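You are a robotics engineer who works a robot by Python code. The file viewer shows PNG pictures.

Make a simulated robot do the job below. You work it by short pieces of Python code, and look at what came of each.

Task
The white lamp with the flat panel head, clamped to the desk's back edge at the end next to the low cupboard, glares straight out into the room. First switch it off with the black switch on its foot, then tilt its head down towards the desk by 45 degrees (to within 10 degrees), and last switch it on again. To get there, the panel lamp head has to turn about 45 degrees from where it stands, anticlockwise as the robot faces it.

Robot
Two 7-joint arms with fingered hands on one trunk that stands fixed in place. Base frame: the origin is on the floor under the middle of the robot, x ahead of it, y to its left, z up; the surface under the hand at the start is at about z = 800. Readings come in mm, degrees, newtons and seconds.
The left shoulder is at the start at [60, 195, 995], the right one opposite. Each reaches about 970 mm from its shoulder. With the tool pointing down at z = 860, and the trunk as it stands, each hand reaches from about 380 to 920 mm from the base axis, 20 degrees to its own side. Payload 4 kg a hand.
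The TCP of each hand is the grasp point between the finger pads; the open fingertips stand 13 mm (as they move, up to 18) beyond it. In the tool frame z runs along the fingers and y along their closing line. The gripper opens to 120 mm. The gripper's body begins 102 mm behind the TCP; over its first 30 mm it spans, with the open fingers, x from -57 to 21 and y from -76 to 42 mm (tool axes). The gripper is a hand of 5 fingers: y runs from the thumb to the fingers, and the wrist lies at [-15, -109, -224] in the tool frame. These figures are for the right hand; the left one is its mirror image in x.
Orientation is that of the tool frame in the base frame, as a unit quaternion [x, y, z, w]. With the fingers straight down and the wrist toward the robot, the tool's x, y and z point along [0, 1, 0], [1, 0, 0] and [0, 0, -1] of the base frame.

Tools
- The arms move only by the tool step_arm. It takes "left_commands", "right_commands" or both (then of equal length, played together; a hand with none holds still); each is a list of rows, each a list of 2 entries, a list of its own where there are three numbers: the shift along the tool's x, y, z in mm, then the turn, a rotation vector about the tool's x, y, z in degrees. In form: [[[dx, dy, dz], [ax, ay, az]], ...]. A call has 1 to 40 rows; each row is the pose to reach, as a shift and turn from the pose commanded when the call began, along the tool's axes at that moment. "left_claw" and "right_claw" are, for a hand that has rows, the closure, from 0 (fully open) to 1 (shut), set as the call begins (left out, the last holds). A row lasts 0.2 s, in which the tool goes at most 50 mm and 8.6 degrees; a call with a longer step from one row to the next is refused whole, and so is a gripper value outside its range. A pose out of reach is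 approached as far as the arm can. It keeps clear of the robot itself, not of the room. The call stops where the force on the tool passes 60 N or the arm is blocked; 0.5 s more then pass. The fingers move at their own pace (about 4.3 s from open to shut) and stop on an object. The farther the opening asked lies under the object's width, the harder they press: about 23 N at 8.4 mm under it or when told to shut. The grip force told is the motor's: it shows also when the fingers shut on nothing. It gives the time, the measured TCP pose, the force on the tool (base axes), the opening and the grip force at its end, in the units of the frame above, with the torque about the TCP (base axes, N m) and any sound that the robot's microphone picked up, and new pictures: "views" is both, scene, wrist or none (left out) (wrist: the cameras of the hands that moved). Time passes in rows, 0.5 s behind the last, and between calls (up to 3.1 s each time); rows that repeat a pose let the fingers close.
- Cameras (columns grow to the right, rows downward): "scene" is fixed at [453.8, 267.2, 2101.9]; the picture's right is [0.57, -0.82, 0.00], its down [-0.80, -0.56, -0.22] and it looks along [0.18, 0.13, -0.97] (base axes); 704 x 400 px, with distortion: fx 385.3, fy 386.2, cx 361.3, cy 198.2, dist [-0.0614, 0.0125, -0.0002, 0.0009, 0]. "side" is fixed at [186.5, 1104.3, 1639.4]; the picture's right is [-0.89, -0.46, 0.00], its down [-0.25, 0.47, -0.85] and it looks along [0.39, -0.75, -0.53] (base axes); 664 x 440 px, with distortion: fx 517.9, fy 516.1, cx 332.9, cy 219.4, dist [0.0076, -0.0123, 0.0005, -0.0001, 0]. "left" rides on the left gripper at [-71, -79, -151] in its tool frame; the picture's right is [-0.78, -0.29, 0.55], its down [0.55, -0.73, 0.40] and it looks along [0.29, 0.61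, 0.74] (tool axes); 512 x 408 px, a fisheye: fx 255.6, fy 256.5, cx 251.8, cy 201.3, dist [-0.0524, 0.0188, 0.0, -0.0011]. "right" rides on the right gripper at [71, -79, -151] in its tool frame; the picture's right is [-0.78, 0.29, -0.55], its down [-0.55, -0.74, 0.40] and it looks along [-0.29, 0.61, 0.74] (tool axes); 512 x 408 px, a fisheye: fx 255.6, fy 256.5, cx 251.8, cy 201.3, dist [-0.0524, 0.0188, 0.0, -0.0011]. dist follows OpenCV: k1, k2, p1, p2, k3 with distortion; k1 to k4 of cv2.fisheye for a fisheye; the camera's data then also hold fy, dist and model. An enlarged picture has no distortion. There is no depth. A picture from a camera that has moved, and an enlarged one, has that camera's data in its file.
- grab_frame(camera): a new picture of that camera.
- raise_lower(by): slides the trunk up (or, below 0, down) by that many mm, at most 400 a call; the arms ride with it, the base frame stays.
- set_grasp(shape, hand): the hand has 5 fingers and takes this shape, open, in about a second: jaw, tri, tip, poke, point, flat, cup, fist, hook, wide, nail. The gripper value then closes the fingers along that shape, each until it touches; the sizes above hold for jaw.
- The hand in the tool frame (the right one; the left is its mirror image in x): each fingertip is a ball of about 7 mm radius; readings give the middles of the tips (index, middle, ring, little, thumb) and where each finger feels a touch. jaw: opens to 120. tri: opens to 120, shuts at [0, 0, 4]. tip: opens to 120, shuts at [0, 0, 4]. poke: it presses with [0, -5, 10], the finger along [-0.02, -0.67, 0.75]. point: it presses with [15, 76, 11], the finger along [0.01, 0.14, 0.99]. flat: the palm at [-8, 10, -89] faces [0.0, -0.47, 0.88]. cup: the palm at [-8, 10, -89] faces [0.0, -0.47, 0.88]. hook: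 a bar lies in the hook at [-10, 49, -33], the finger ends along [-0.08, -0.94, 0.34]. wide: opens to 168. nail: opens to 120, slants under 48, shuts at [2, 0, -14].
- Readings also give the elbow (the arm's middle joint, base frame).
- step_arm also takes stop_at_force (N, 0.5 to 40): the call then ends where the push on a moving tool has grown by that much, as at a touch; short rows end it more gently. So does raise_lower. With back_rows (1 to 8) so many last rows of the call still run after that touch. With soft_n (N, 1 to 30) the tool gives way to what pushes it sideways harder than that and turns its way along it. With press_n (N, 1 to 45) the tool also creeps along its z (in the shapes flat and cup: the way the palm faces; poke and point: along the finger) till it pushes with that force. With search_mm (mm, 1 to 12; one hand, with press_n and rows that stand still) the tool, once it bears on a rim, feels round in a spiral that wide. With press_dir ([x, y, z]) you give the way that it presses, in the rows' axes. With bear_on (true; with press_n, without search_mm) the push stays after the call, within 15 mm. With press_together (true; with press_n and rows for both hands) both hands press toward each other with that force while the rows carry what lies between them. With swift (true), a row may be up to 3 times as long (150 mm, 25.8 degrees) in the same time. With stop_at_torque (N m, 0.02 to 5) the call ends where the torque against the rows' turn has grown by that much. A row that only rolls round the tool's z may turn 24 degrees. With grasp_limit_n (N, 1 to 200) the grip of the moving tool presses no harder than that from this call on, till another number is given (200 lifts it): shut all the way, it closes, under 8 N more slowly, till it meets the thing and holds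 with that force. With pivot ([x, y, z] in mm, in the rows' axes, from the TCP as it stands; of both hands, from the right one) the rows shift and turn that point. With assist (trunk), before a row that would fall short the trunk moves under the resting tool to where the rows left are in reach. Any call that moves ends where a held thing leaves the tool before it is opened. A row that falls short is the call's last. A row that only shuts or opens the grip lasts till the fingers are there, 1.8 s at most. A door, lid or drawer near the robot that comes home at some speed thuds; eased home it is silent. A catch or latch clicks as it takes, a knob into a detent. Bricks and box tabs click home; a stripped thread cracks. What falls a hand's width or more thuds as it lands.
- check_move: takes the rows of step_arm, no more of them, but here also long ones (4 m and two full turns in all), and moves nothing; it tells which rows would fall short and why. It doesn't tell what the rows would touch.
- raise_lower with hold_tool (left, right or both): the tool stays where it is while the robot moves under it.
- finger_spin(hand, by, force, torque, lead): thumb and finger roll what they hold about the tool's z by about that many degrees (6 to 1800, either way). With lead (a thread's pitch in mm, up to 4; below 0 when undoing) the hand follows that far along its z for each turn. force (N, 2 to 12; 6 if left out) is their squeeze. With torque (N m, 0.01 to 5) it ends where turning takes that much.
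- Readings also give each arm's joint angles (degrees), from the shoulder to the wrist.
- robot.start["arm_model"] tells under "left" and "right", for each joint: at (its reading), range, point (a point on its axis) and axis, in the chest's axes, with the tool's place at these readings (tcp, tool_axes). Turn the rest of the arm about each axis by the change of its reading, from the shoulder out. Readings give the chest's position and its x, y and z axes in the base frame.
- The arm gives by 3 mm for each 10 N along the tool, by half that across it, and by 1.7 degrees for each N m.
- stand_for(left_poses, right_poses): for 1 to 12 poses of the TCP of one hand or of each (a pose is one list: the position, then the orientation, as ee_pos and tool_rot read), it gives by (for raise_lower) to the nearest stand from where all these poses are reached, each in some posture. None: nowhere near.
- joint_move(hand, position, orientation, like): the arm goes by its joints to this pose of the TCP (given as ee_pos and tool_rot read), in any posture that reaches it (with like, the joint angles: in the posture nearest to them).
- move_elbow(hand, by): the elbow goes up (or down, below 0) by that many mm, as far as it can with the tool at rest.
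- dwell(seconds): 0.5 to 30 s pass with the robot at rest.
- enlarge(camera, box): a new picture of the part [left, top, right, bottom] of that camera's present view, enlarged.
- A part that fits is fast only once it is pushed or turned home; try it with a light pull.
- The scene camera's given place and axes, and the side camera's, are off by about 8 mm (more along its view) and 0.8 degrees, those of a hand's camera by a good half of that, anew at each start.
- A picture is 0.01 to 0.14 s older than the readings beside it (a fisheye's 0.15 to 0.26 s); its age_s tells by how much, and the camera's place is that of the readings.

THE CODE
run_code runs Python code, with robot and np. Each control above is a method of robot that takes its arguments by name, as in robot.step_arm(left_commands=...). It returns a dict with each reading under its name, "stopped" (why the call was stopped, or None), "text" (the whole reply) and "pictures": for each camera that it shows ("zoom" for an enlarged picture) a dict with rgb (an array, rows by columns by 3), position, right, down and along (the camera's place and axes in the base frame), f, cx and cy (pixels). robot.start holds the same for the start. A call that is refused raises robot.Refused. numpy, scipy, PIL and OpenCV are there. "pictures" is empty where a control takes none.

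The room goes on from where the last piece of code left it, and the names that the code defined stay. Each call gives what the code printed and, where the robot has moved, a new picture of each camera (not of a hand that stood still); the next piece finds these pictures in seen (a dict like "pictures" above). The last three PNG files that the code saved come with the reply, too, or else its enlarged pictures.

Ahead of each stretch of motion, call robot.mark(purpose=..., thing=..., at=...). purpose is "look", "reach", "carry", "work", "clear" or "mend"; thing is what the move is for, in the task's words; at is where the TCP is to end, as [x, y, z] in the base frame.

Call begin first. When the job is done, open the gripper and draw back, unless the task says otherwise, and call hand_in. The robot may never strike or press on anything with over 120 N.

Request:
begin()

```text
The code runs in /workdir/runs/start0.
time: 0.0
left_ee_pos: [262.2, 320.2, 1433.5]
left_tool_rot: [0.707, 0.707, -0.001, 0.001]
left_ft_force: [-0.3, -0.1, 0.5]
left_ft_torque: [0.01, -0.04, -0.01]
left_opening: 119.4
left_grasp_force: 0.0
left_shape: jaw
left_fingertips: [[-6.2, 67.4, 5.0], [10.6, 67.0, 4.8], [28.0, 67.9, 0.4], [43.3, 69.3, -18.1], [0.2, -67.3, 1.7]]
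left_joint angles: [-15.4, -13.9, 24.9, 53.1, -34.7, 115.2, 11.8]
left_elbow: [7.9, 313.9, 1326.5]
right_ee_pos: [489.4, 13.0, 1332.5]
right_tool_rot: [0.707, 0.707, 0.001, 0.0]
right_ft_force: [0.9, 0.0, -0.3]
right_ft_torque: [-0.02, 0.0, 0.02]
right_opening: 119.8
right_grasp_force: 0.0
right_shape: jaw
right_fingertips: [[5.7, 67.2, 4.9], [-10.8, 67.2, 4.6], [-27.8, 68.0, -0.2], [-43.0, 68.6, -17.9], [0.1, -67.2, 2.3]]
right_joint angles: [-57.5, 20.1, -3.6, 59.2, -39.2, 90.8, 43.3]
right_elbow: [145.6, -181.6, 1338.4]
trunk travel left (down, up): [-417.0, 173.0]
chest position: [1.4, 0.6, 993.5]
chest axes: [[1.0, -0.0002, -0.0006], [0.0002, 1.0, -0.0008], [0.0006, 0.0008, 1.0]]
at 0 s; pictures: scene, right, left, side
```

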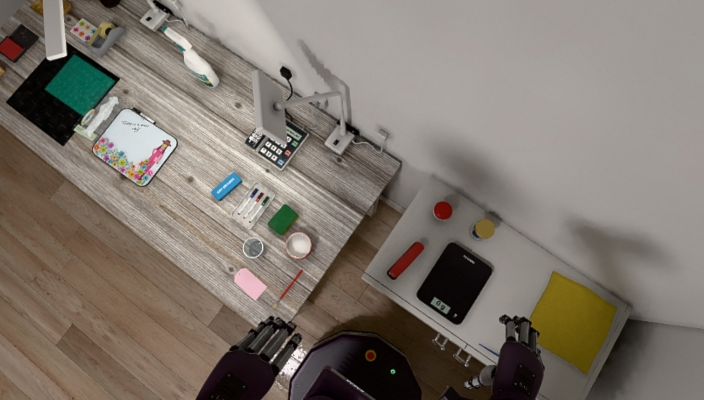

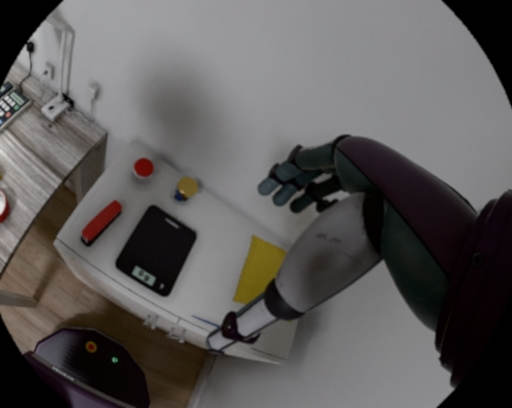

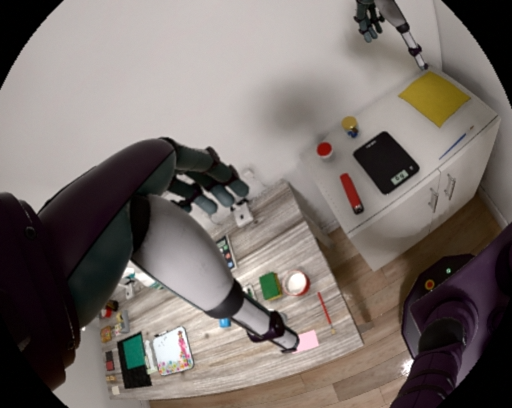

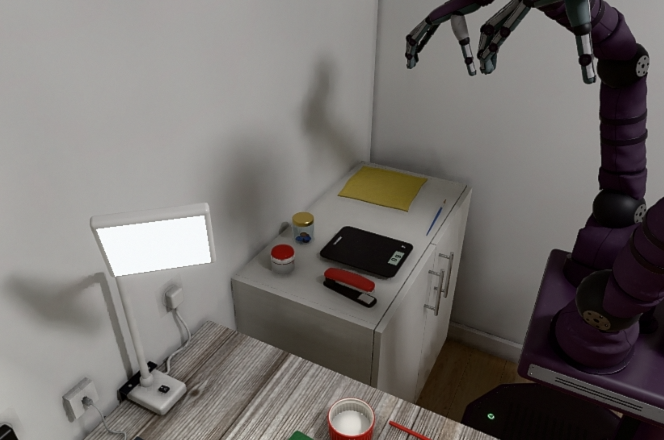

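```python
from PIL import Image
import cv2
print(robot.start.keys())
for k,v in robot.start['pictures'].items():
    print(k,{a:b for a,b in v.items() if a!='rgb'})
print(robot.start['arm_model'])
def save(p,name):
    Image.fromarray(p['rgb'] if isinstance(p,dict) else p).save(name)
z1=robot.enlarge(camera='scene',box=[240,55,380,175])
z2=robot.enlarge(camera='side',box=[60,185,240,305])
z3=robot.enlarge(camera='side',box=[100,345,210,425])
for z in (z1,z2,z3):
    print(z['text']); print({a:b for a,b in z['pictures']['zoom'].items() if a!='rgb'}, z['pictures']['zoom']['rgb'].shape)
```

```text
dict_keys(['stopped', 'text', 'time', 'left_ee_pos', 'left_tool_rot', 'left_ft_force', 'left_ft_torque', 'left_opening', 'left_grasp_force', 'left_shape', 'left_fingertips', 'left_joint angles', 'left_elbow', 'right_ee_pos', 'right_tool_rot', 'right_ft_force', 'right_ft_torque', 'right_opening', 'right_grasp_force', 'right_shape', 'right_fingertips', 'right_joint angles', 'right_elbow', 'trunk travel left (down, up)', 'chest position', 'chest axes', 'pictures', 'arm_model'])
scene {'position': array([ 453.8,  267.2, 2101.9]), 'right': array([ 0.5721, -0.8202,  0.    ]), 'down': array([-0.7992, -0.5575, -0.2246]), 'along': array([ 0.1842,  0.1285, -0.9744]), 'f': 385.3, 'cx': 361.3, 'cy': 198.2, 'fy': 386.2, 'dist': array([-0.0614,  0.0125, -0.0002,  0.0009,  0.    ]), 'model': 'radial', 'age_s': 0.112}
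right {'position': array([ 409.2,   84.9, 1483.4]), 'right': array([ 0.2922, -0.7847,  0.5468]), 'down': array([-0.7356, -0.5498, -0.3958]), 'along': array([ 0.6112, -0.2865, -0.7378]), 'f': 255.6, 'cx': 251.8, 'cy': 201.3, 'fy': 256.5, 'dist': array([-0.0524,  0.0188,  0.    , -0.0011]), 'model': 'fisheye', 'age_s': 0.231}
left {'position': array([ 184.8,  252.1, 1583.2]), 'right': array([-0.2899, -0.7854, -0.5468]), 'down': array([-0.7348,  0.5487, -0.3986]), 'along': array([ 0.6132,  0.2863, -0.7362]), 'f': 255.6, 'cx': 251.8, 'cy': 201.3, 'fy': 256.5, 'dist': array([-0.0524,  0.0188,  0.    , -0.0011]), 'model': 'fisheye', 'age_s': 0.197}
side {'position': array([ 186.5, 1104.3, 1639.4]), 'right': array([-0.8861, -0.4634,  0.    ]), 'down': array([-0.2464,  0.4711, -0.847 ]), 'along': array([ 0.3925, -0.7505, -0.5317]), 'f': 517.9, 'cx': 332.9, 'cy': 219.4, 'fy': 516.1, 'dist': array([ 0.0076, -0.0123,  0.0005, -0.0001,  0.    ]), 'model': 'radial', 'age_s': 0.124}
{'left': {'at': [-15.4, -13.87, 24.88, 53.13, -34.74, 115.16, 11.83], 'range': [[-129.0, 129.0], [-84.0, 118.0], [-147.0, 147.0], [2.0, 147.0], [-164.0, 164.0], [-115.0, 115.0], [-172.0, 172.0]], 'point': [[59.5, 137.0, -155.7], [59.4, 193.8, 0.5], [34.9, 235.3, 94.6], [5.5, 312.1, 330.1], [32.9, 314.8, 446.2], [151.9, 333.5, 664.2], [194.1, 333.5, 608.4]], 'axis': [[-0.0006, 0.3421, 0.9397], [0.2658, 0.9059, -0.3297], [0.2317, -0.392, -0.8903], [0.6349, 0.7544, -0.1669], [-0.4506, 0.1861, -0.8731], [0.1641, 0.9786, 0.1238], [-0.6027, 0.0001, 0.798]], 'slides': [False, False, False, False, False, False, False], 'tcp': [260.8, 318.5, 440.6], 'tool_axes': [[0.0006, 1.0, 0.0003], [1.0, -0.0006, 0.0011], [0.0011, 0.0003, -1.0]]}, 'right': {'at': [-57.48, 20.1, -3.62, 59.17, -39.17, 90.8, 43.29], 'range': [[-129.0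, 129.0], [-84.0, 118.0], [-147.0, 147.0], [2.0, 147.0], [-164.0, 164.0], [-115.0, 115.0], [-172.0, 172.0]], 'point': [[59.5, -138.3, -155.9], [59.4, -195.4, 0.2], [78.9, -200.8, 103.9], [145.3, -182.1, 343.7], [205.3, -122.1, 427.5], [378.6, -4.6, 562.5], [420.7, -4.6, 506.6]], 'axis': [[0.0006, 0.3437, -0.9391], [-0.8433, 0.5049, 0.1842], [0.1842, -0.0506, 0.9816], [-0.8097, 0.5583, 0.1807], [0.5728, 0.6851, 0.45], [-0.5473, 0.7283, -0.4123], [0.6022, 0.0005, -0.7984]], 'slides': [False, False, False, False, False, False, False], 'tcp': [487.3, 10.6, 338.9], 'tool_axes': [[0.0002, 1.0, 0.0008], [1.0, -0.0002, 0.0005], [0.0005, 0.0008, -1.0]]}}
3.26 times; it has an f, cx and cy of its own
{'position': array([ 453.8,  267.2, 2101.9]), 'right': array([ 0.5721, -0.8202,  0.    ]), 'down': array([-0.7992, -0.5575, -0.2246]), 'along': array([ 0.1842,  0.1285, -0.9744]), 'f': 1255.2, 'cx': 521.9, 'cy': 472.1, 'age_s': 0.112} (397, 704, 3)
3.66 times; it has an f, cx and cy of its own
{'position': array([ 186.5, 1104.3, 1639.4]), 'right': array([-0.8861, -0.4634,  0.    ]), 'down': array([-0.2464,  0.4711, -0.847 ]), 'along': array([ 0.3925, -0.7505, -0.5317]), 'f': 1895.5, 'cx': 1000.5, 'cy': 126.4, 'age_s': 0.124} (441, 664, 3)
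5.50 times; it has an f, cx and cy of its own
{'position': array([ 186.5, 1104.3, 1639.4]), 'right': array([-0.8861, -0.4634,  0.    ]), 'down': array([-0.2464,  0.4711, -0.847 ]), 'along': array([ 0.3925, -0.7505, -0.5317]), 'f': 2846.2, 'cx': 1307.9, 'cy': -691.3, 'age_s': 0.124} (441, 664, 3)
at 0 s; pictures: 002_zoom.png, 003_zoom.png, 004_zoom.png
```

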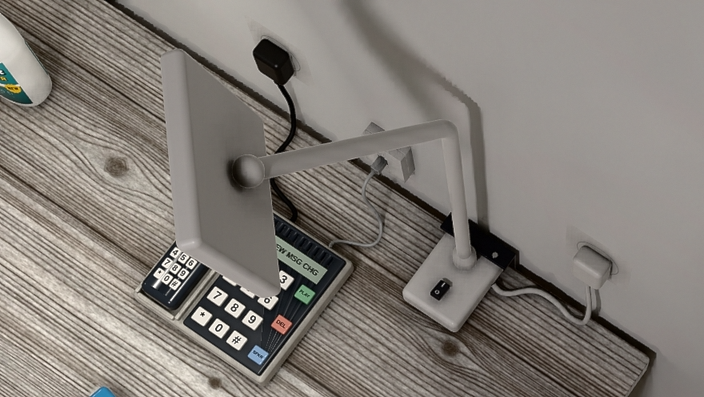

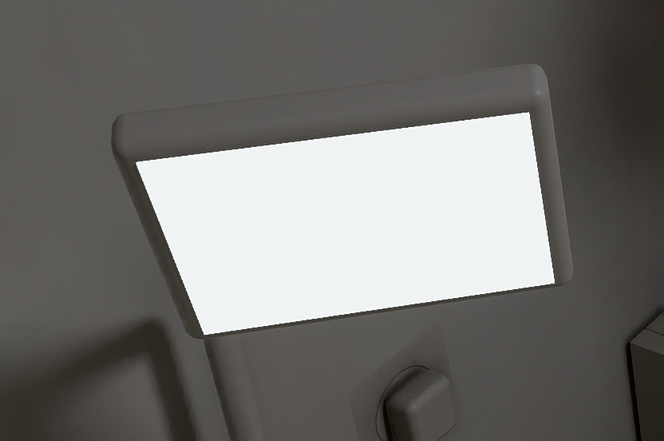

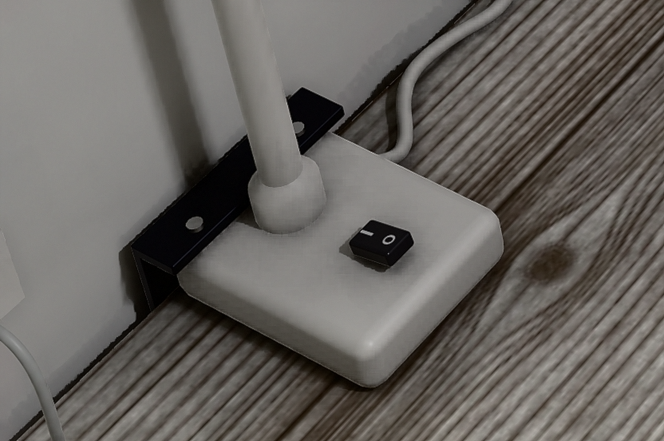

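```python
Z={}
def zoom(cam,box,name=None):
    r=robot.enlarge(camera=cam,box=box)
    p=r['pictures']['zoom']
    if name: Z[name]=p
    print(name,r['text'],p['rgb'].shape)
    return p
Z['sc_all']=z1['pictures']['zoom'];Z['si_head']=z2['pictures']['zoom'];Z['si_foot']=z3['pictures']['zoom']
zoom('scene',[312,120,368,158],'sc_foot')
zoom('scene',[235,65,315,150],'sc_head')
zoom('right',[0,10,120,130],'r_foot')
```

```text
sc_foot 10.39 times; it has an f, cx and cy of its own (397, 704, 3)
sc_head 4.58 times; it has an f, cx and cy of its own (397, 704, 3)
r_foot 1.10 times; it has an f, cx and cy of its own (512, 512, 3)
at 0 s; pictures: 005_zoom.png, 006_zoom.png, 007_zoom.png
```

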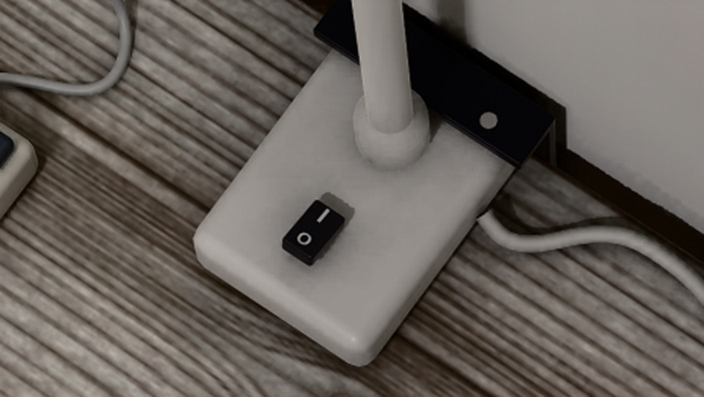

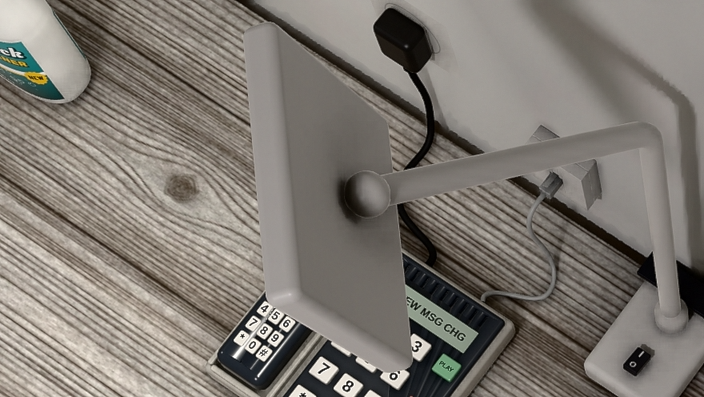

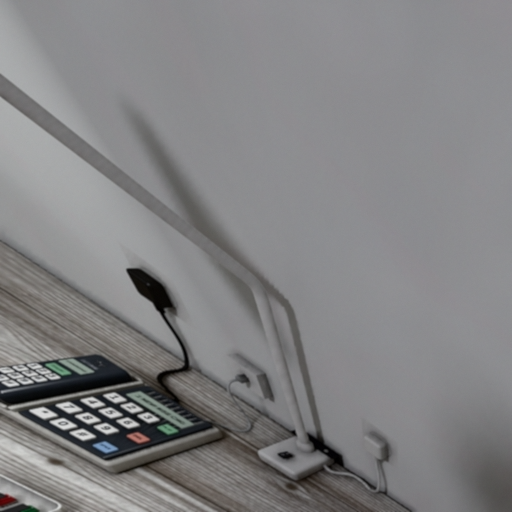

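```python
from scipy.spatial.transform import Rotation as R
from scipy.optimize import least_squares
np.set_printoptions(precision=2,suppress=True)
def ray(p,uv):
    u,v=uv
    fy=p.get('fy',p['f'])
    K=np.array([[p['f'],0,p['cx']],[0,fy,p['cy']],[0,0,1.]])
    pt=np.array([[[u,v]]],float)
    if p.get('model')=='fisheye':
        x,y=cv2.fisheye.undistortPoints(pt,K,np.array(p['dist'],float))[0,0]
    elif p.get('model')=='radial':
        x,y=cv2.undistortPoints(pt,K,np.array(p['dist'],float))[0,0]
    else:
        x,y=(u-p['cx'])/p['f'],(v-p['cy'])/fy
    d=x*np.array(p['right'])+y*np.array(p['down'])+np.array(p['along'])
    return np.array(p['position'],float),d/np.linalg.norm(d)
def proj(p,P):
    P=np.atleast_2d(np.array(P,float))-np.array(p['position'])
    M=np.array([p['right'],p['down'],p['along']])
    C=P@M.T
    fy=p.get('fy',p['f'])
    K=np.array([[p['f'],0,p['cx']],[0,fy,p['cy']],[0,0,1.]])
    if p.get('model')=='fisheye':
        return cv2.fisheye.projectPoints(C[None].copy(),np.zeros(3),np.zeros(3),K,np.array(p['dist'],float))[0][0]
    d=np.array(p['dist'],float) if p.get('model')=='radial' else np.zeros(5)
    return cv2.projectPoints(C,np.zeros(3),np.zeros(3),K,d)[0][:,0]
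def tri(*obs):
    A=np.zeros((3,3));b=np.zeros(3);rs=[]
    for p,uv in obs:
        o,d=ray(p,uv);rs.append((o,d))
        M=np.eye(3)-np.outer(d,d);A+=M;b+=M@o
    X=np.linalg.solve(A,b)
    return X,[float(np.linalg.norm((np.eye(3)-np.outer(d,d))@(X-o))) for o,d in rs]
def onz(p,uv,z):
    o,d=ray(p,uv);return o+d*(z-o[2])/d[2]
print('O',tri((Z['sc_foot'],(304,239)),(Z['si_foot'],(388.5,239.5))))
print('I',tri((Z['sc_foot'],(323,215.5)),(Z['si_foot'],(366.5,232.5))))
print('screw',tri((Z['sc_foot'],(488.5,120)),(Z['si_foot'],(297,127))))
print('ball',tri((Z['sc_foot'],(391,130)),(Z['si_foot'],(287,195))))
print('sw w right',tri((Z['sc_foot'],(314,228)),(Z['si_foot'],(379,237)),(Z['r_foot'],(285,455))))
print('head corners')
print(tri((Z['sc_head'],(255,30)),(Z['si_head'],(120,122))))
print(tri((Z['sc_head'],(280,300)),(Z['si_head'],(538,72))))
print(tri((Z['sc_head'],(398,365)),(Z['si_head'],(567,277))))
zoom('left',[200,170,290,280],'l_foot')
zoom('side',[135,372,190,408],'si_sw')
zoom('side',[0,150,330,440],'si_all')
```

```text
O (array([815.99, 634.71, 789.1 ]), [0.5275047233379369, 0.5275047233377933])
I (array([827.31, 634.88, 786.9 ]), [0.694902037337458, 0.6949020373373491])
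screw (array([889.51, 608.12, 784.92]), [1.4111580956985075, 1.4111580956983576])
ball (array([867.57, 634.5 , 785.12]), [0.5498168739449462, 0.5498168739448511])
sw w right (array([822.45, 633.12, 780.57]), [3.9092023154918825, 2.999801931707308, 4.997354790094184])
head corners
(array([ 712.15,  755.14, 1294.57]), [1.2458502298661507, 1.2458502298661607])
(array([ 607.22,  657.31, 1290.97]), [1.7070215467452685, 1.707021546745464])
(array([ 633.92,  633.46, 1174.75]), [0.816771930405523, 0.8167719304053888])
l_foot 4.47 times; it has an f, cx and cy of its own (512, 512, 3)
si_sw 12.08 times; it has an f, cx and cy of its own (441, 664, 3)
si_all 1.52 times; it has an f, cx and cy of its own (441, 664, 3)
at 0 s; pictures: 008_zoom.png, 009_zoom.png, 010_zoom.png
```

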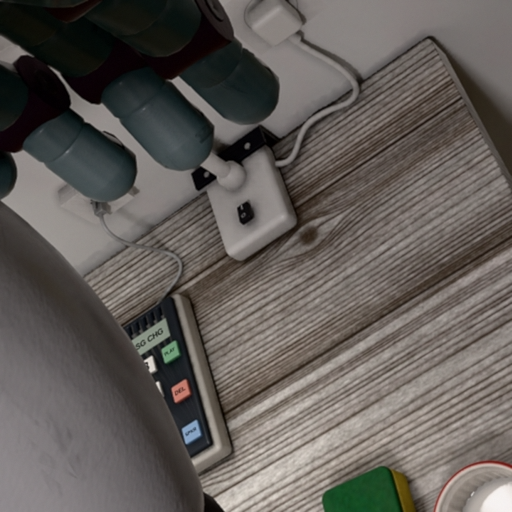

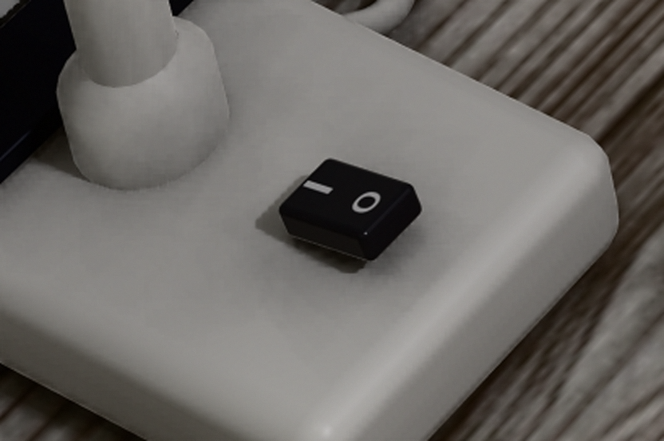

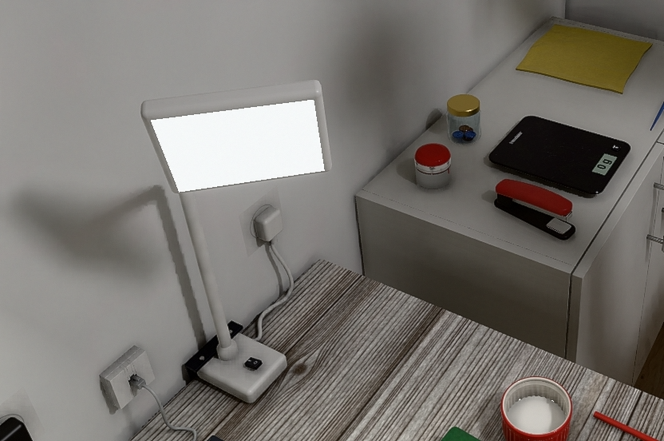

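```python
S=robot.start
def tips(r,h):
    return R.from_quat(r[h+'_tool_rot']).apply(np.array(r[h+'_fingertips']))+np.array(r[h+'_ee_pos'])
print(S['left_tool_rot'],S['left_ee_pos'])
TL=tips(S,'left');TR=tips(S,'right');print(TL,TR)
def draw(p,pts,name,scale=1,col=(255,0,0),gain=1.0):
    im=np.clip(p['rgb'].astype(float)*gain,0,255).astype(np.uint8)
    im=cv2.resize(im,None,fx=scale,fy=scale,interpolation=cv2.INTER_CUBIC)
    if len(pts):
        for u,v in proj(p,pts):
            if abs(u)<5000 and abs(v)<5000:
                cv2.drawMarker(im,(int(round((u+.5)*scale-.5)),int(round((v+.5)*scale-.5))),col,cv2.MARKER_CROSS,8,1)
    Image.fromarray(im).save(name)
allt=np.vstack([TL,TR])
draw(zoom('side',[395,20,605,100],'si_f'),allt,'a.png',2,gain=1.5)
draw(zoom('scene',[235,305,325,365],'sc_fl'),allt,'b.png',2,gain=1.5)
draw(zoom('scene',[455,305,555,395],'sc_fr'),allt,'c.png',2,gain=1.5)
```

```text
[0.707, 0.707, -0.001, 0.001] [262.2, 320.2, 1433.5]
[[ 329.6   313.99 1428.52]
 [ 329.2   330.79 1428.67]
 [ 330.1   348.2  1433.02]
 [ 331.5   363.55 1451.48]
 [ 194.9   320.4  1431.8 ]] [[ 556.61   18.71 1327.7 ]
 [ 556.61    2.21 1327.98]
 [ 557.4   -14.8  1332.76]
 [ 557.97  -30.03 1350.44]
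 [ 422.2    13.1  1330.11]]
si_f 3.16 times; it has an f, cx and cy of its own (441, 664, 3)
sc_fl 6.36 times; it has an f, cx and cy of its own (397, 704, 3)
sc_fr 4.19 times; it has an f, cx and cy of its own (397, 704, 3)
at 0 s; pictures: a.png, b.png, c.png
```

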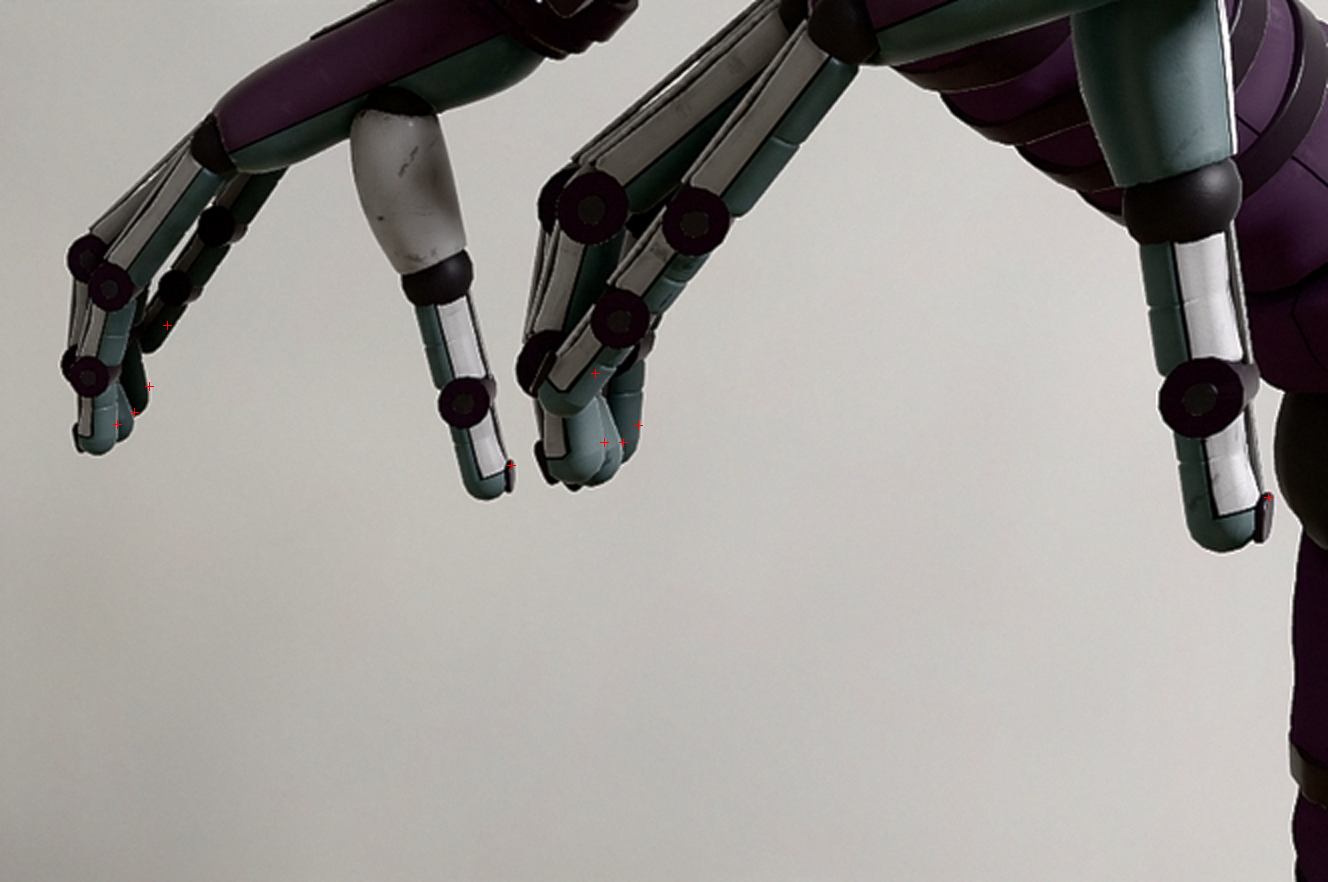

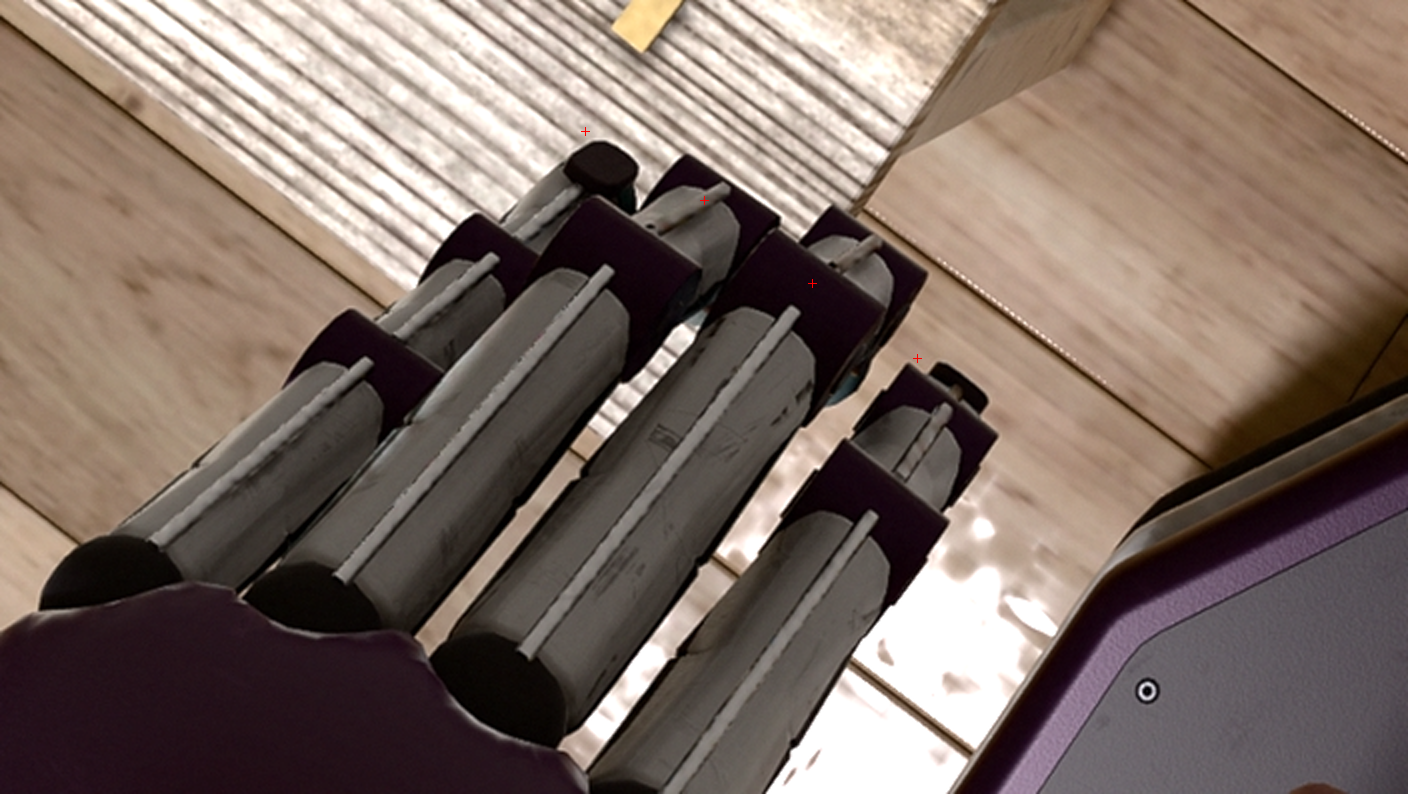

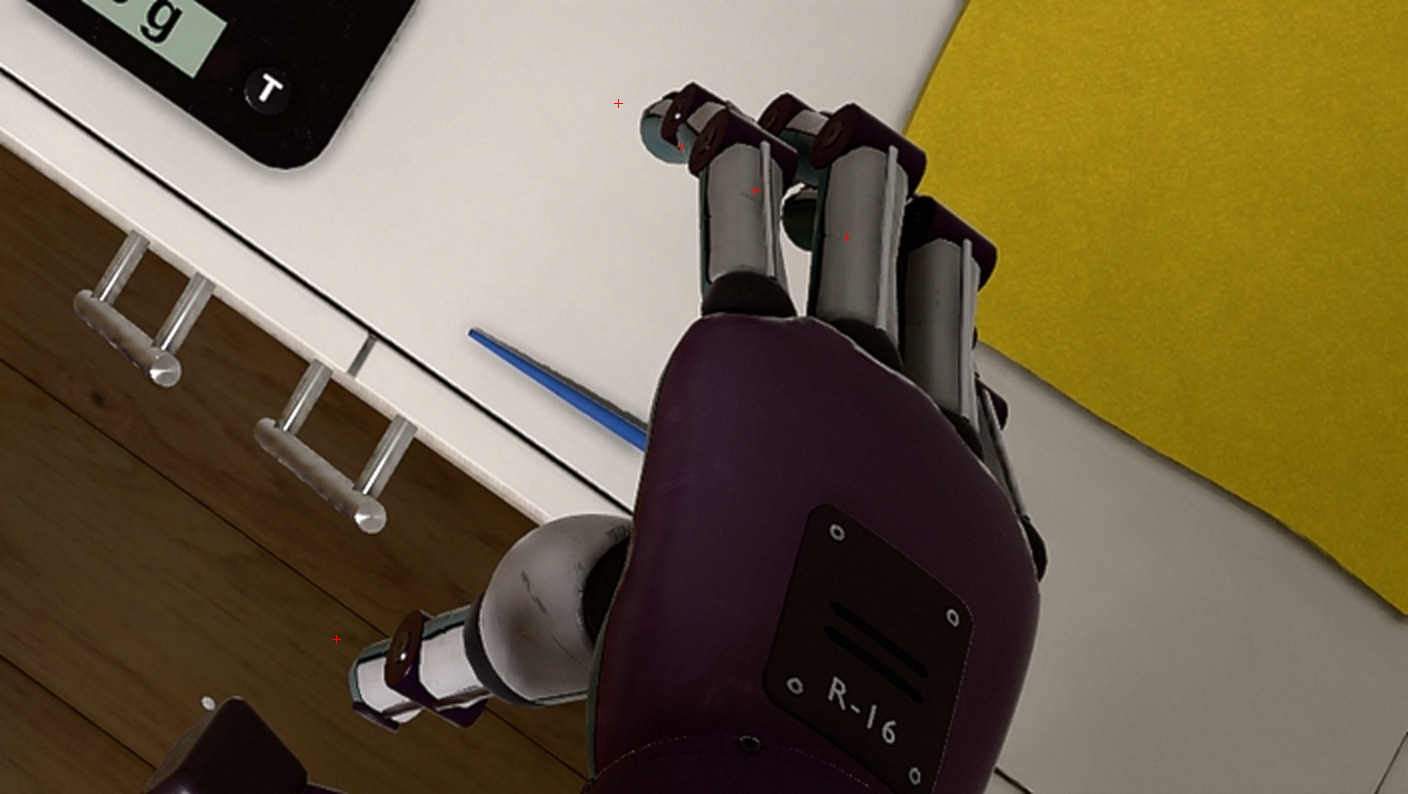

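```python
draw(zoom('left',[165,150,315,365],'l_f'),allt,'a.png',2,gain=1.5)
draw(zoom('left',[345,0,440,80],'l_fr'),allt,'b.png',2,gain=1.5)
draw(zoom('right',[190,160,340,365],'r_f'),allt,'c.png',2,gain=1.5)
```

```text
l_f 1.97 times; it has an f, cx and cy of its own (512, 512, 3)
l_fr 2.03 times; it has an f, cx and cy of its own (512, 512, 3)
r_f 2.05 times; it has an f, cx and cy of its own (512, 512, 3)
at 0 s; pictures: a.png, b.png, c.png
```

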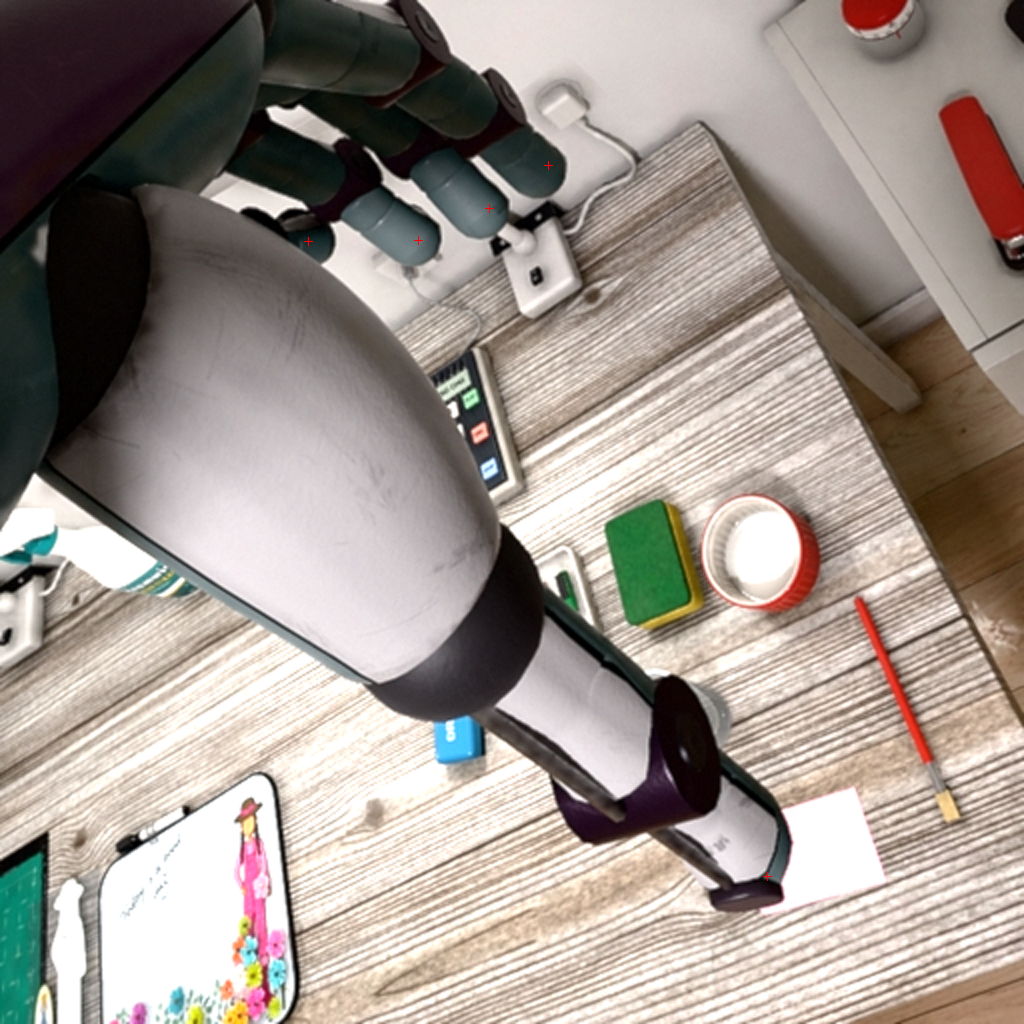

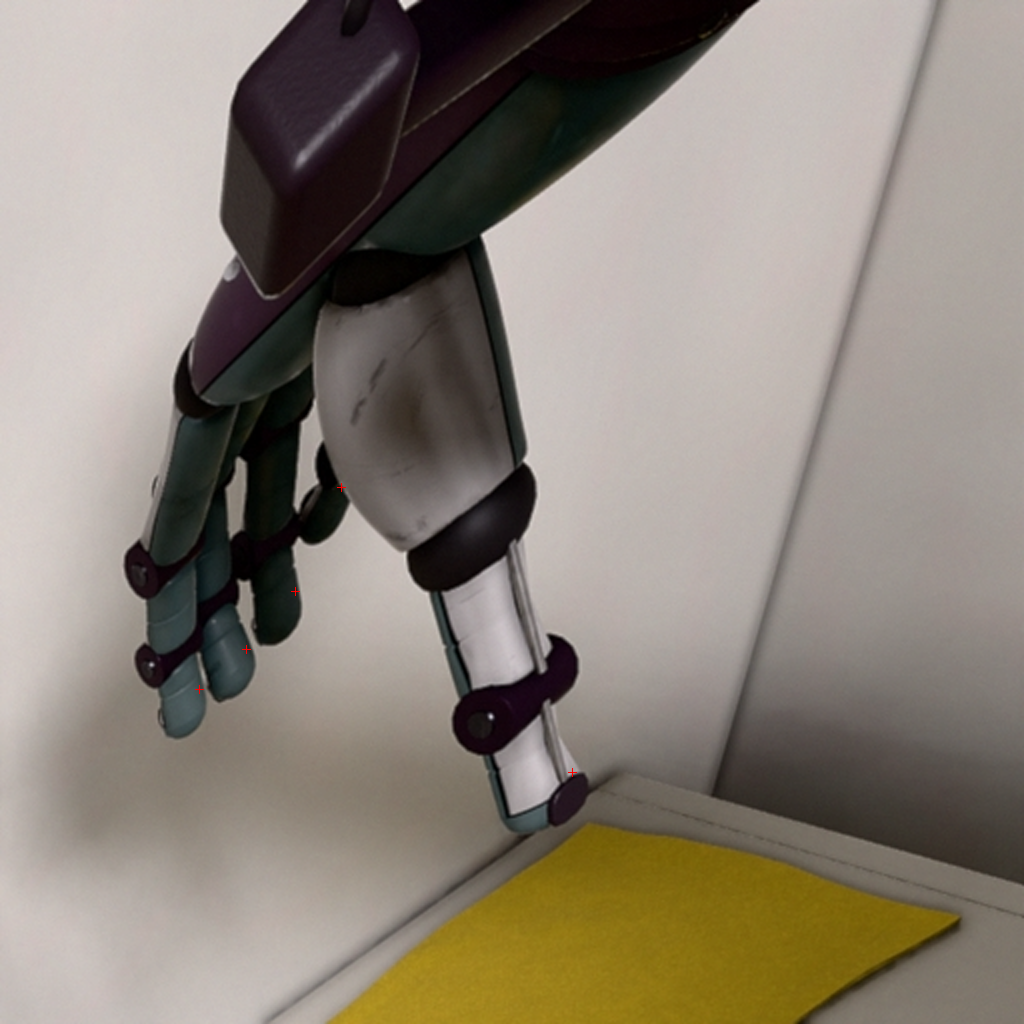

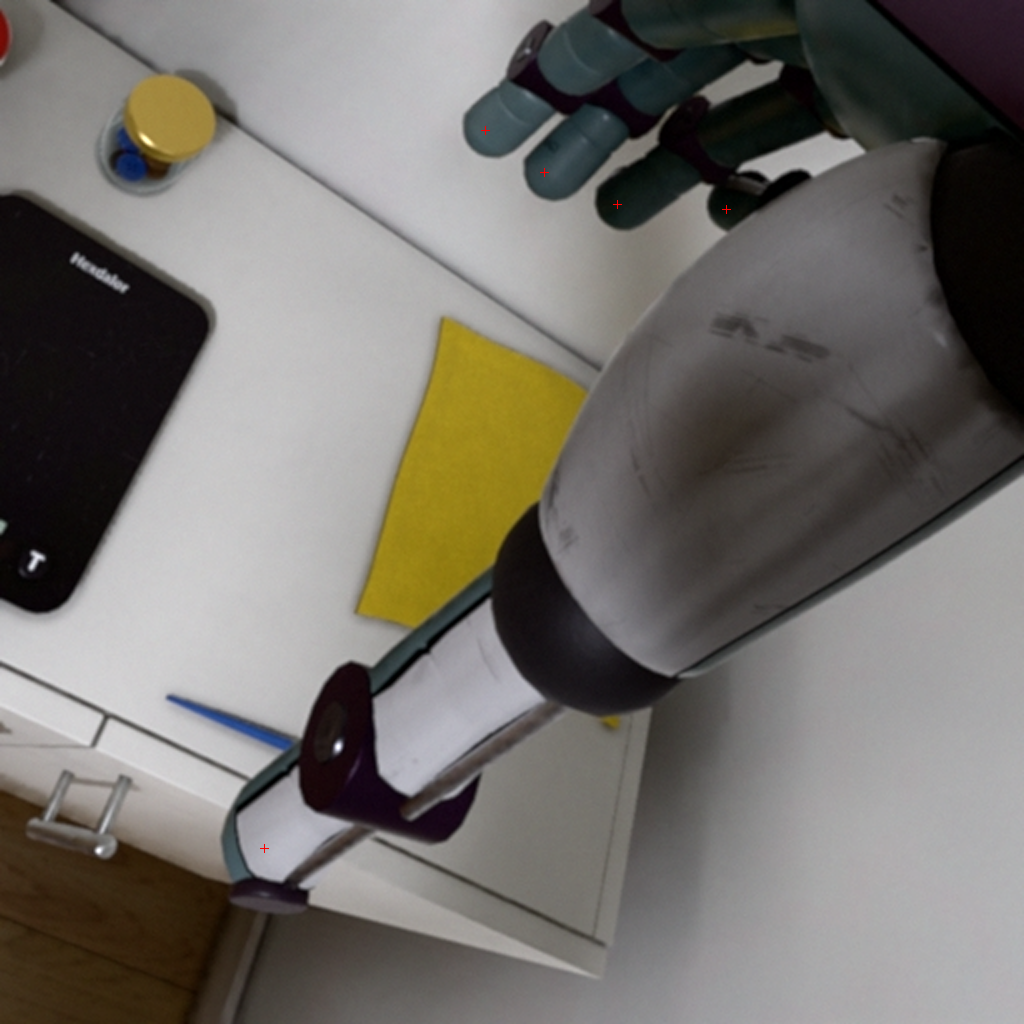

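```python
zoom('scene',[380,190,520,330],'sc_c');zoom('side',[260,200,420,315],'si_c');zoom('left',[305,105,425,220],'l_c');zoom('right',[70,145,215,305],'r_c')
draw(Z['sc_c'],[],'a.png',2,gain=1.3);draw(Z['si_c'],[],'b.png',2,gain=1.3)
Image.fromarray(cv2.resize(np.clip(np.hstack([Z['l_c']['rgb'],Z['r_c']['rgb']])*1.3,0,255).astype(np.uint8),None,fx=1.5,fy=1.5,interpolation=cv2.INTER_CUBIC)).save('c.png')
```

```text
sc_c 2.80 times; it has an f, cx and cy of its own (397, 704, 3)
si_c 3.82 times; it has an f, cx and cy of its own (441, 664, 3)
l_c 2.95 times; it has an f, cx and cy of its own (512, 512, 3)
r_c 2.40 times; it has an f, cx and cy of its own (512, 512, 3)
at 0 s; pictures: a.png, b.png, c.png
```

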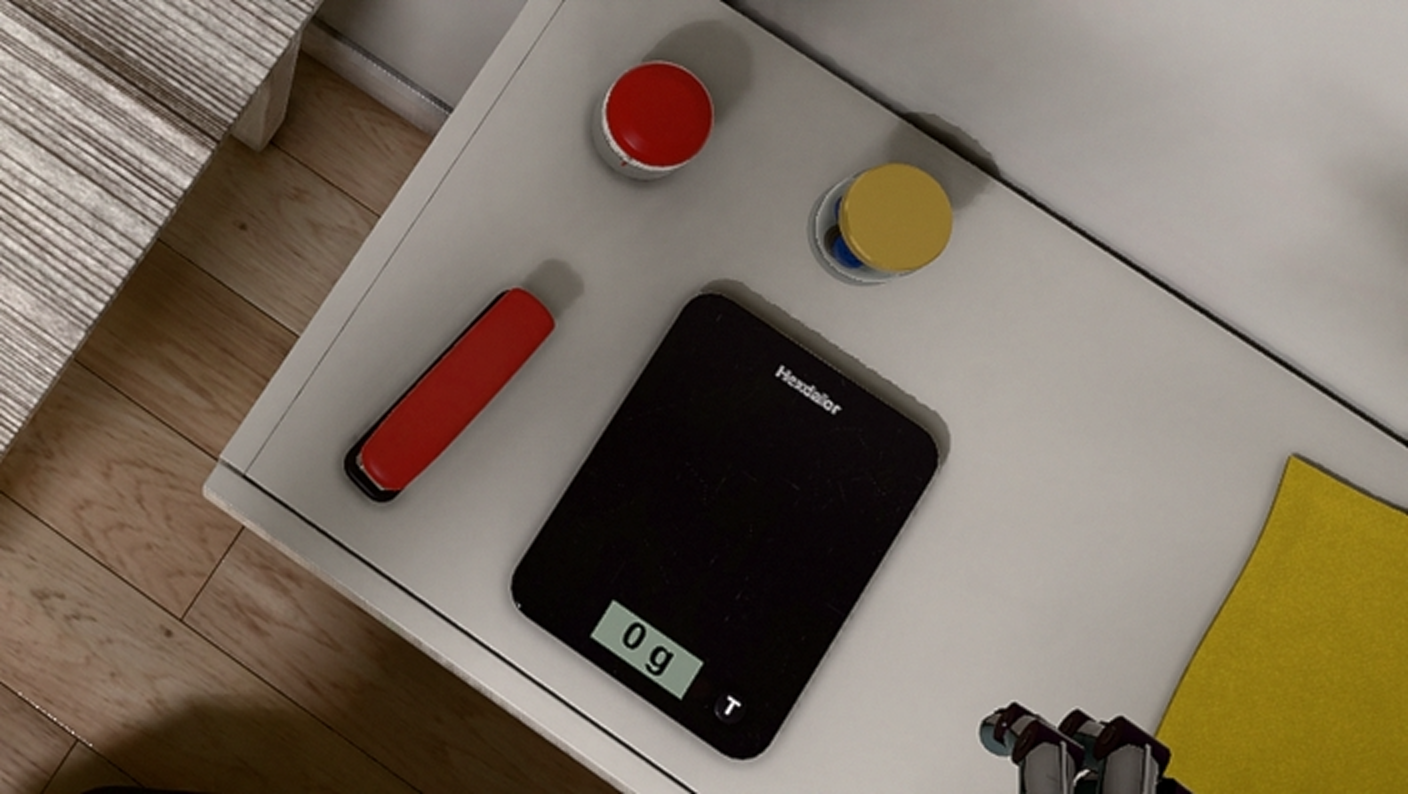

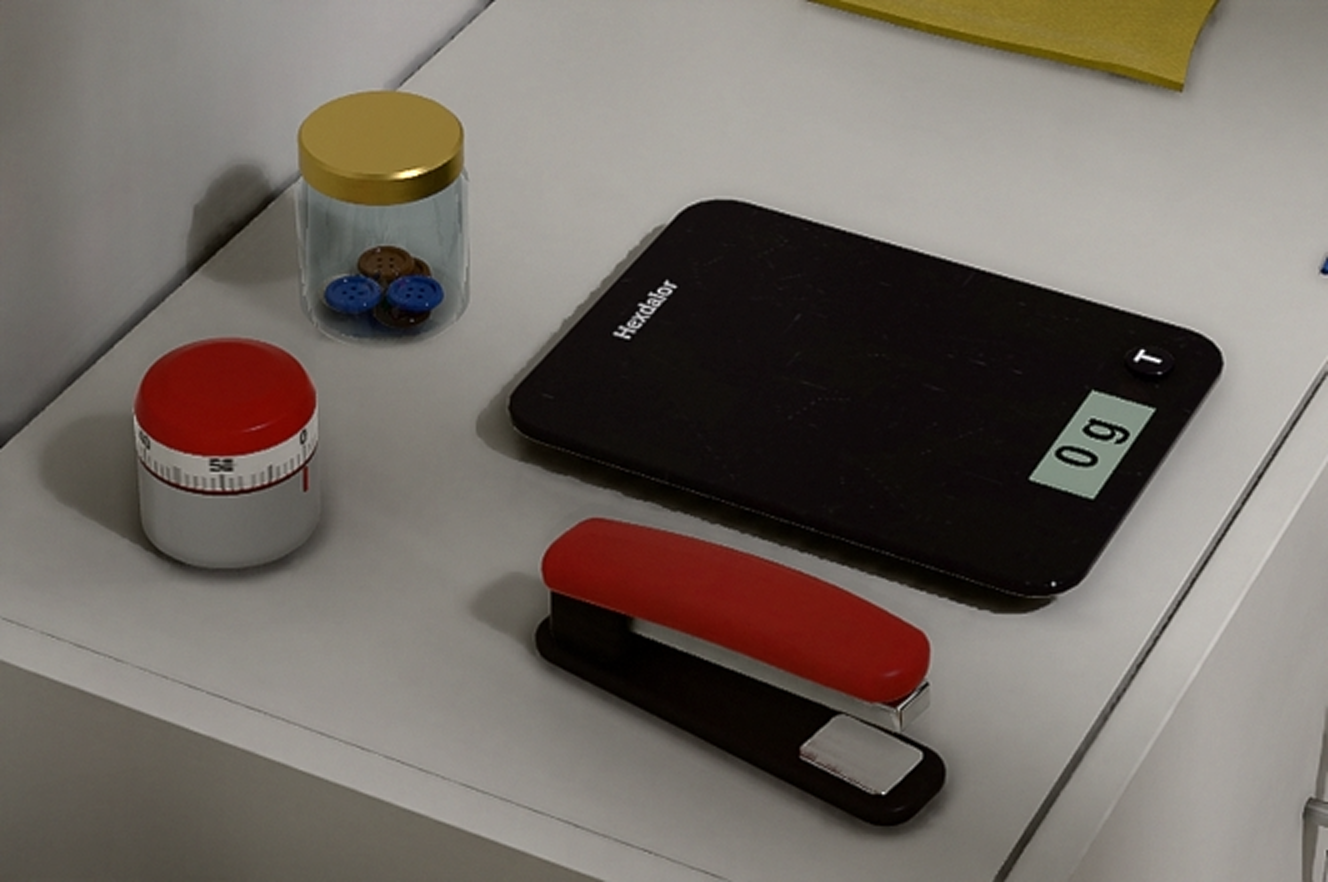

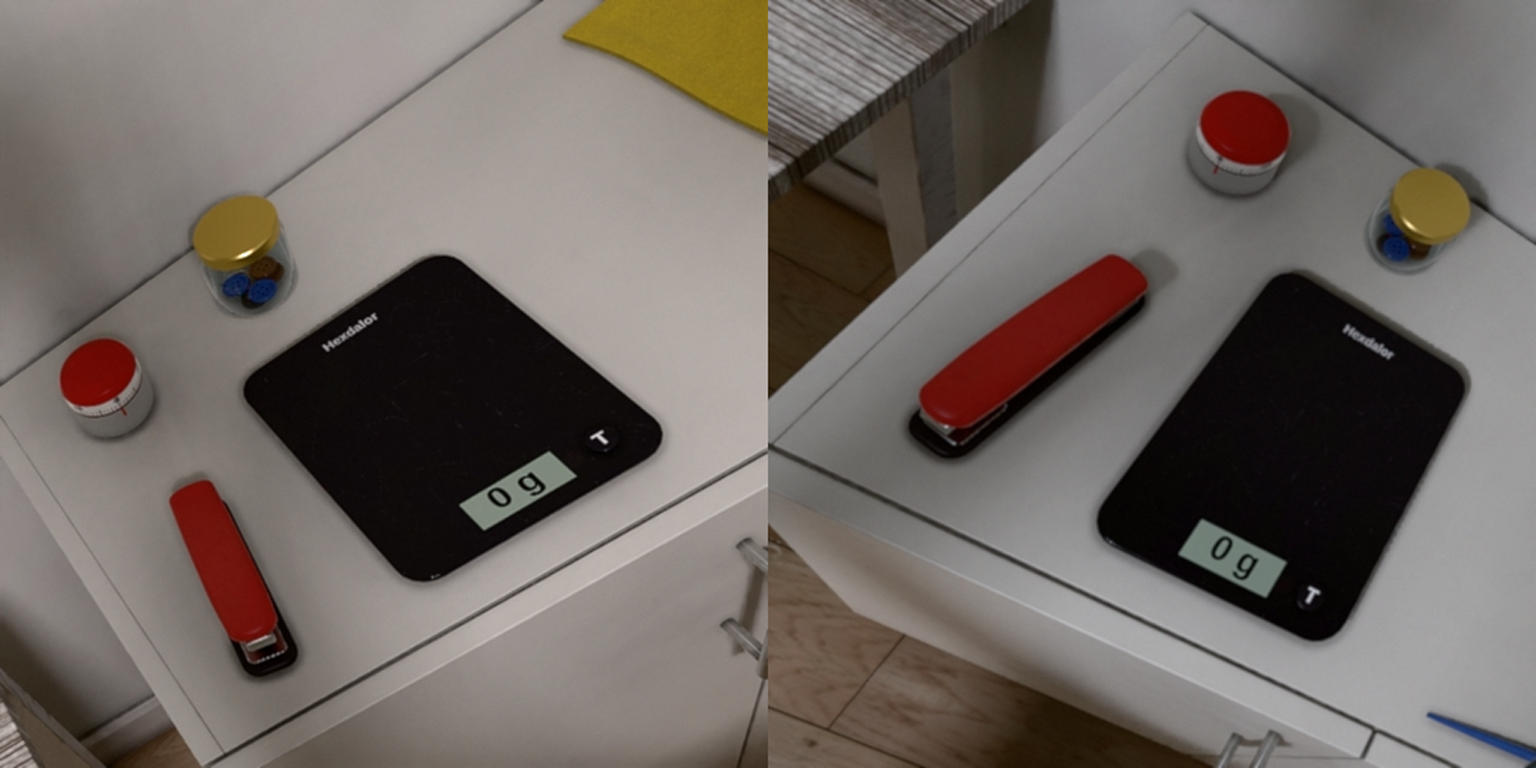

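```python
zoom('scene',[225,130,410,310],'sc_d');zoom('side',[190,310,510,440],'si_d');zoom('left',[225,175,340,330],'l_d');zoom('right',[35,85,110,140],'r_d')
draw(Z['sc_d'],[],'a.png',2,gain=1.1);draw(Z['si_d'],[],'b.png',2,gain=1.3)
Image.fromarray(cv2.resize(np.clip(np.hstack([Z['l_d']['rgb'],Z['r_d']['rgb']])*1.2,0,255).astype(np.uint8),None,fx=1.5,fy=1.5,interpolation=cv2.INTER_CUBIC)).save('c.png')
LED={}
for cam,(u,v) in dict(scene=(392,371),side=(491,416),left=(448,271),right=(114,359)).items():
    p=zoom(cam,[u-15,v-15,u+15,v+15],cam+'_led')
    im=p['rgb'].astype(int)
    m=(im[...,1]-im[...,0]>40)&(im[...,1]>100)
    ys,xs=np.nonzero(m)
    LED[cam]=((xs.min()+xs.max())/2,(ys.min()+ys.max())/2);print(cam,LED[cam],len(xs),np.ptp(xs),np.ptp(ys))
```

```text
sc_d 2.18 times; it has an f, cx and cy of its own (397, 704, 3)
si_d 2.08 times; it has an f, cx and cy of its own (441, 664, 3)
l_d 2.88 times; it has an f, cx and cy of its own (512, 512, 3)
r_d 2.80 times; it has an f, cx and cy of its own (512, 512, 3)
scene_led 12.72 times; it has an f, cx and cy of its own (397, 704, 3)
scene (np.float64(361.5), np.float64(207.5)) 327 47 45
side_led 14.67 times; it has an f, cx and cy of its own (441, 664, 3)
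side (np.float64(332.5), np.float64(223.5)) 930 75 63
left_led 6.49 times; it has an f, cx and cy of its own (512, 512, 3)
left (np.float64(232.5), np.float64(240.5)) 47 29 19
right_led 6.83 times; it has an f, cx and cy of its own (512, 512, 3)
right (np.float64(285.5), np.float64(238.5)) 566 43 45
at 0 s; pictures: a.png, b.png, c.png
```

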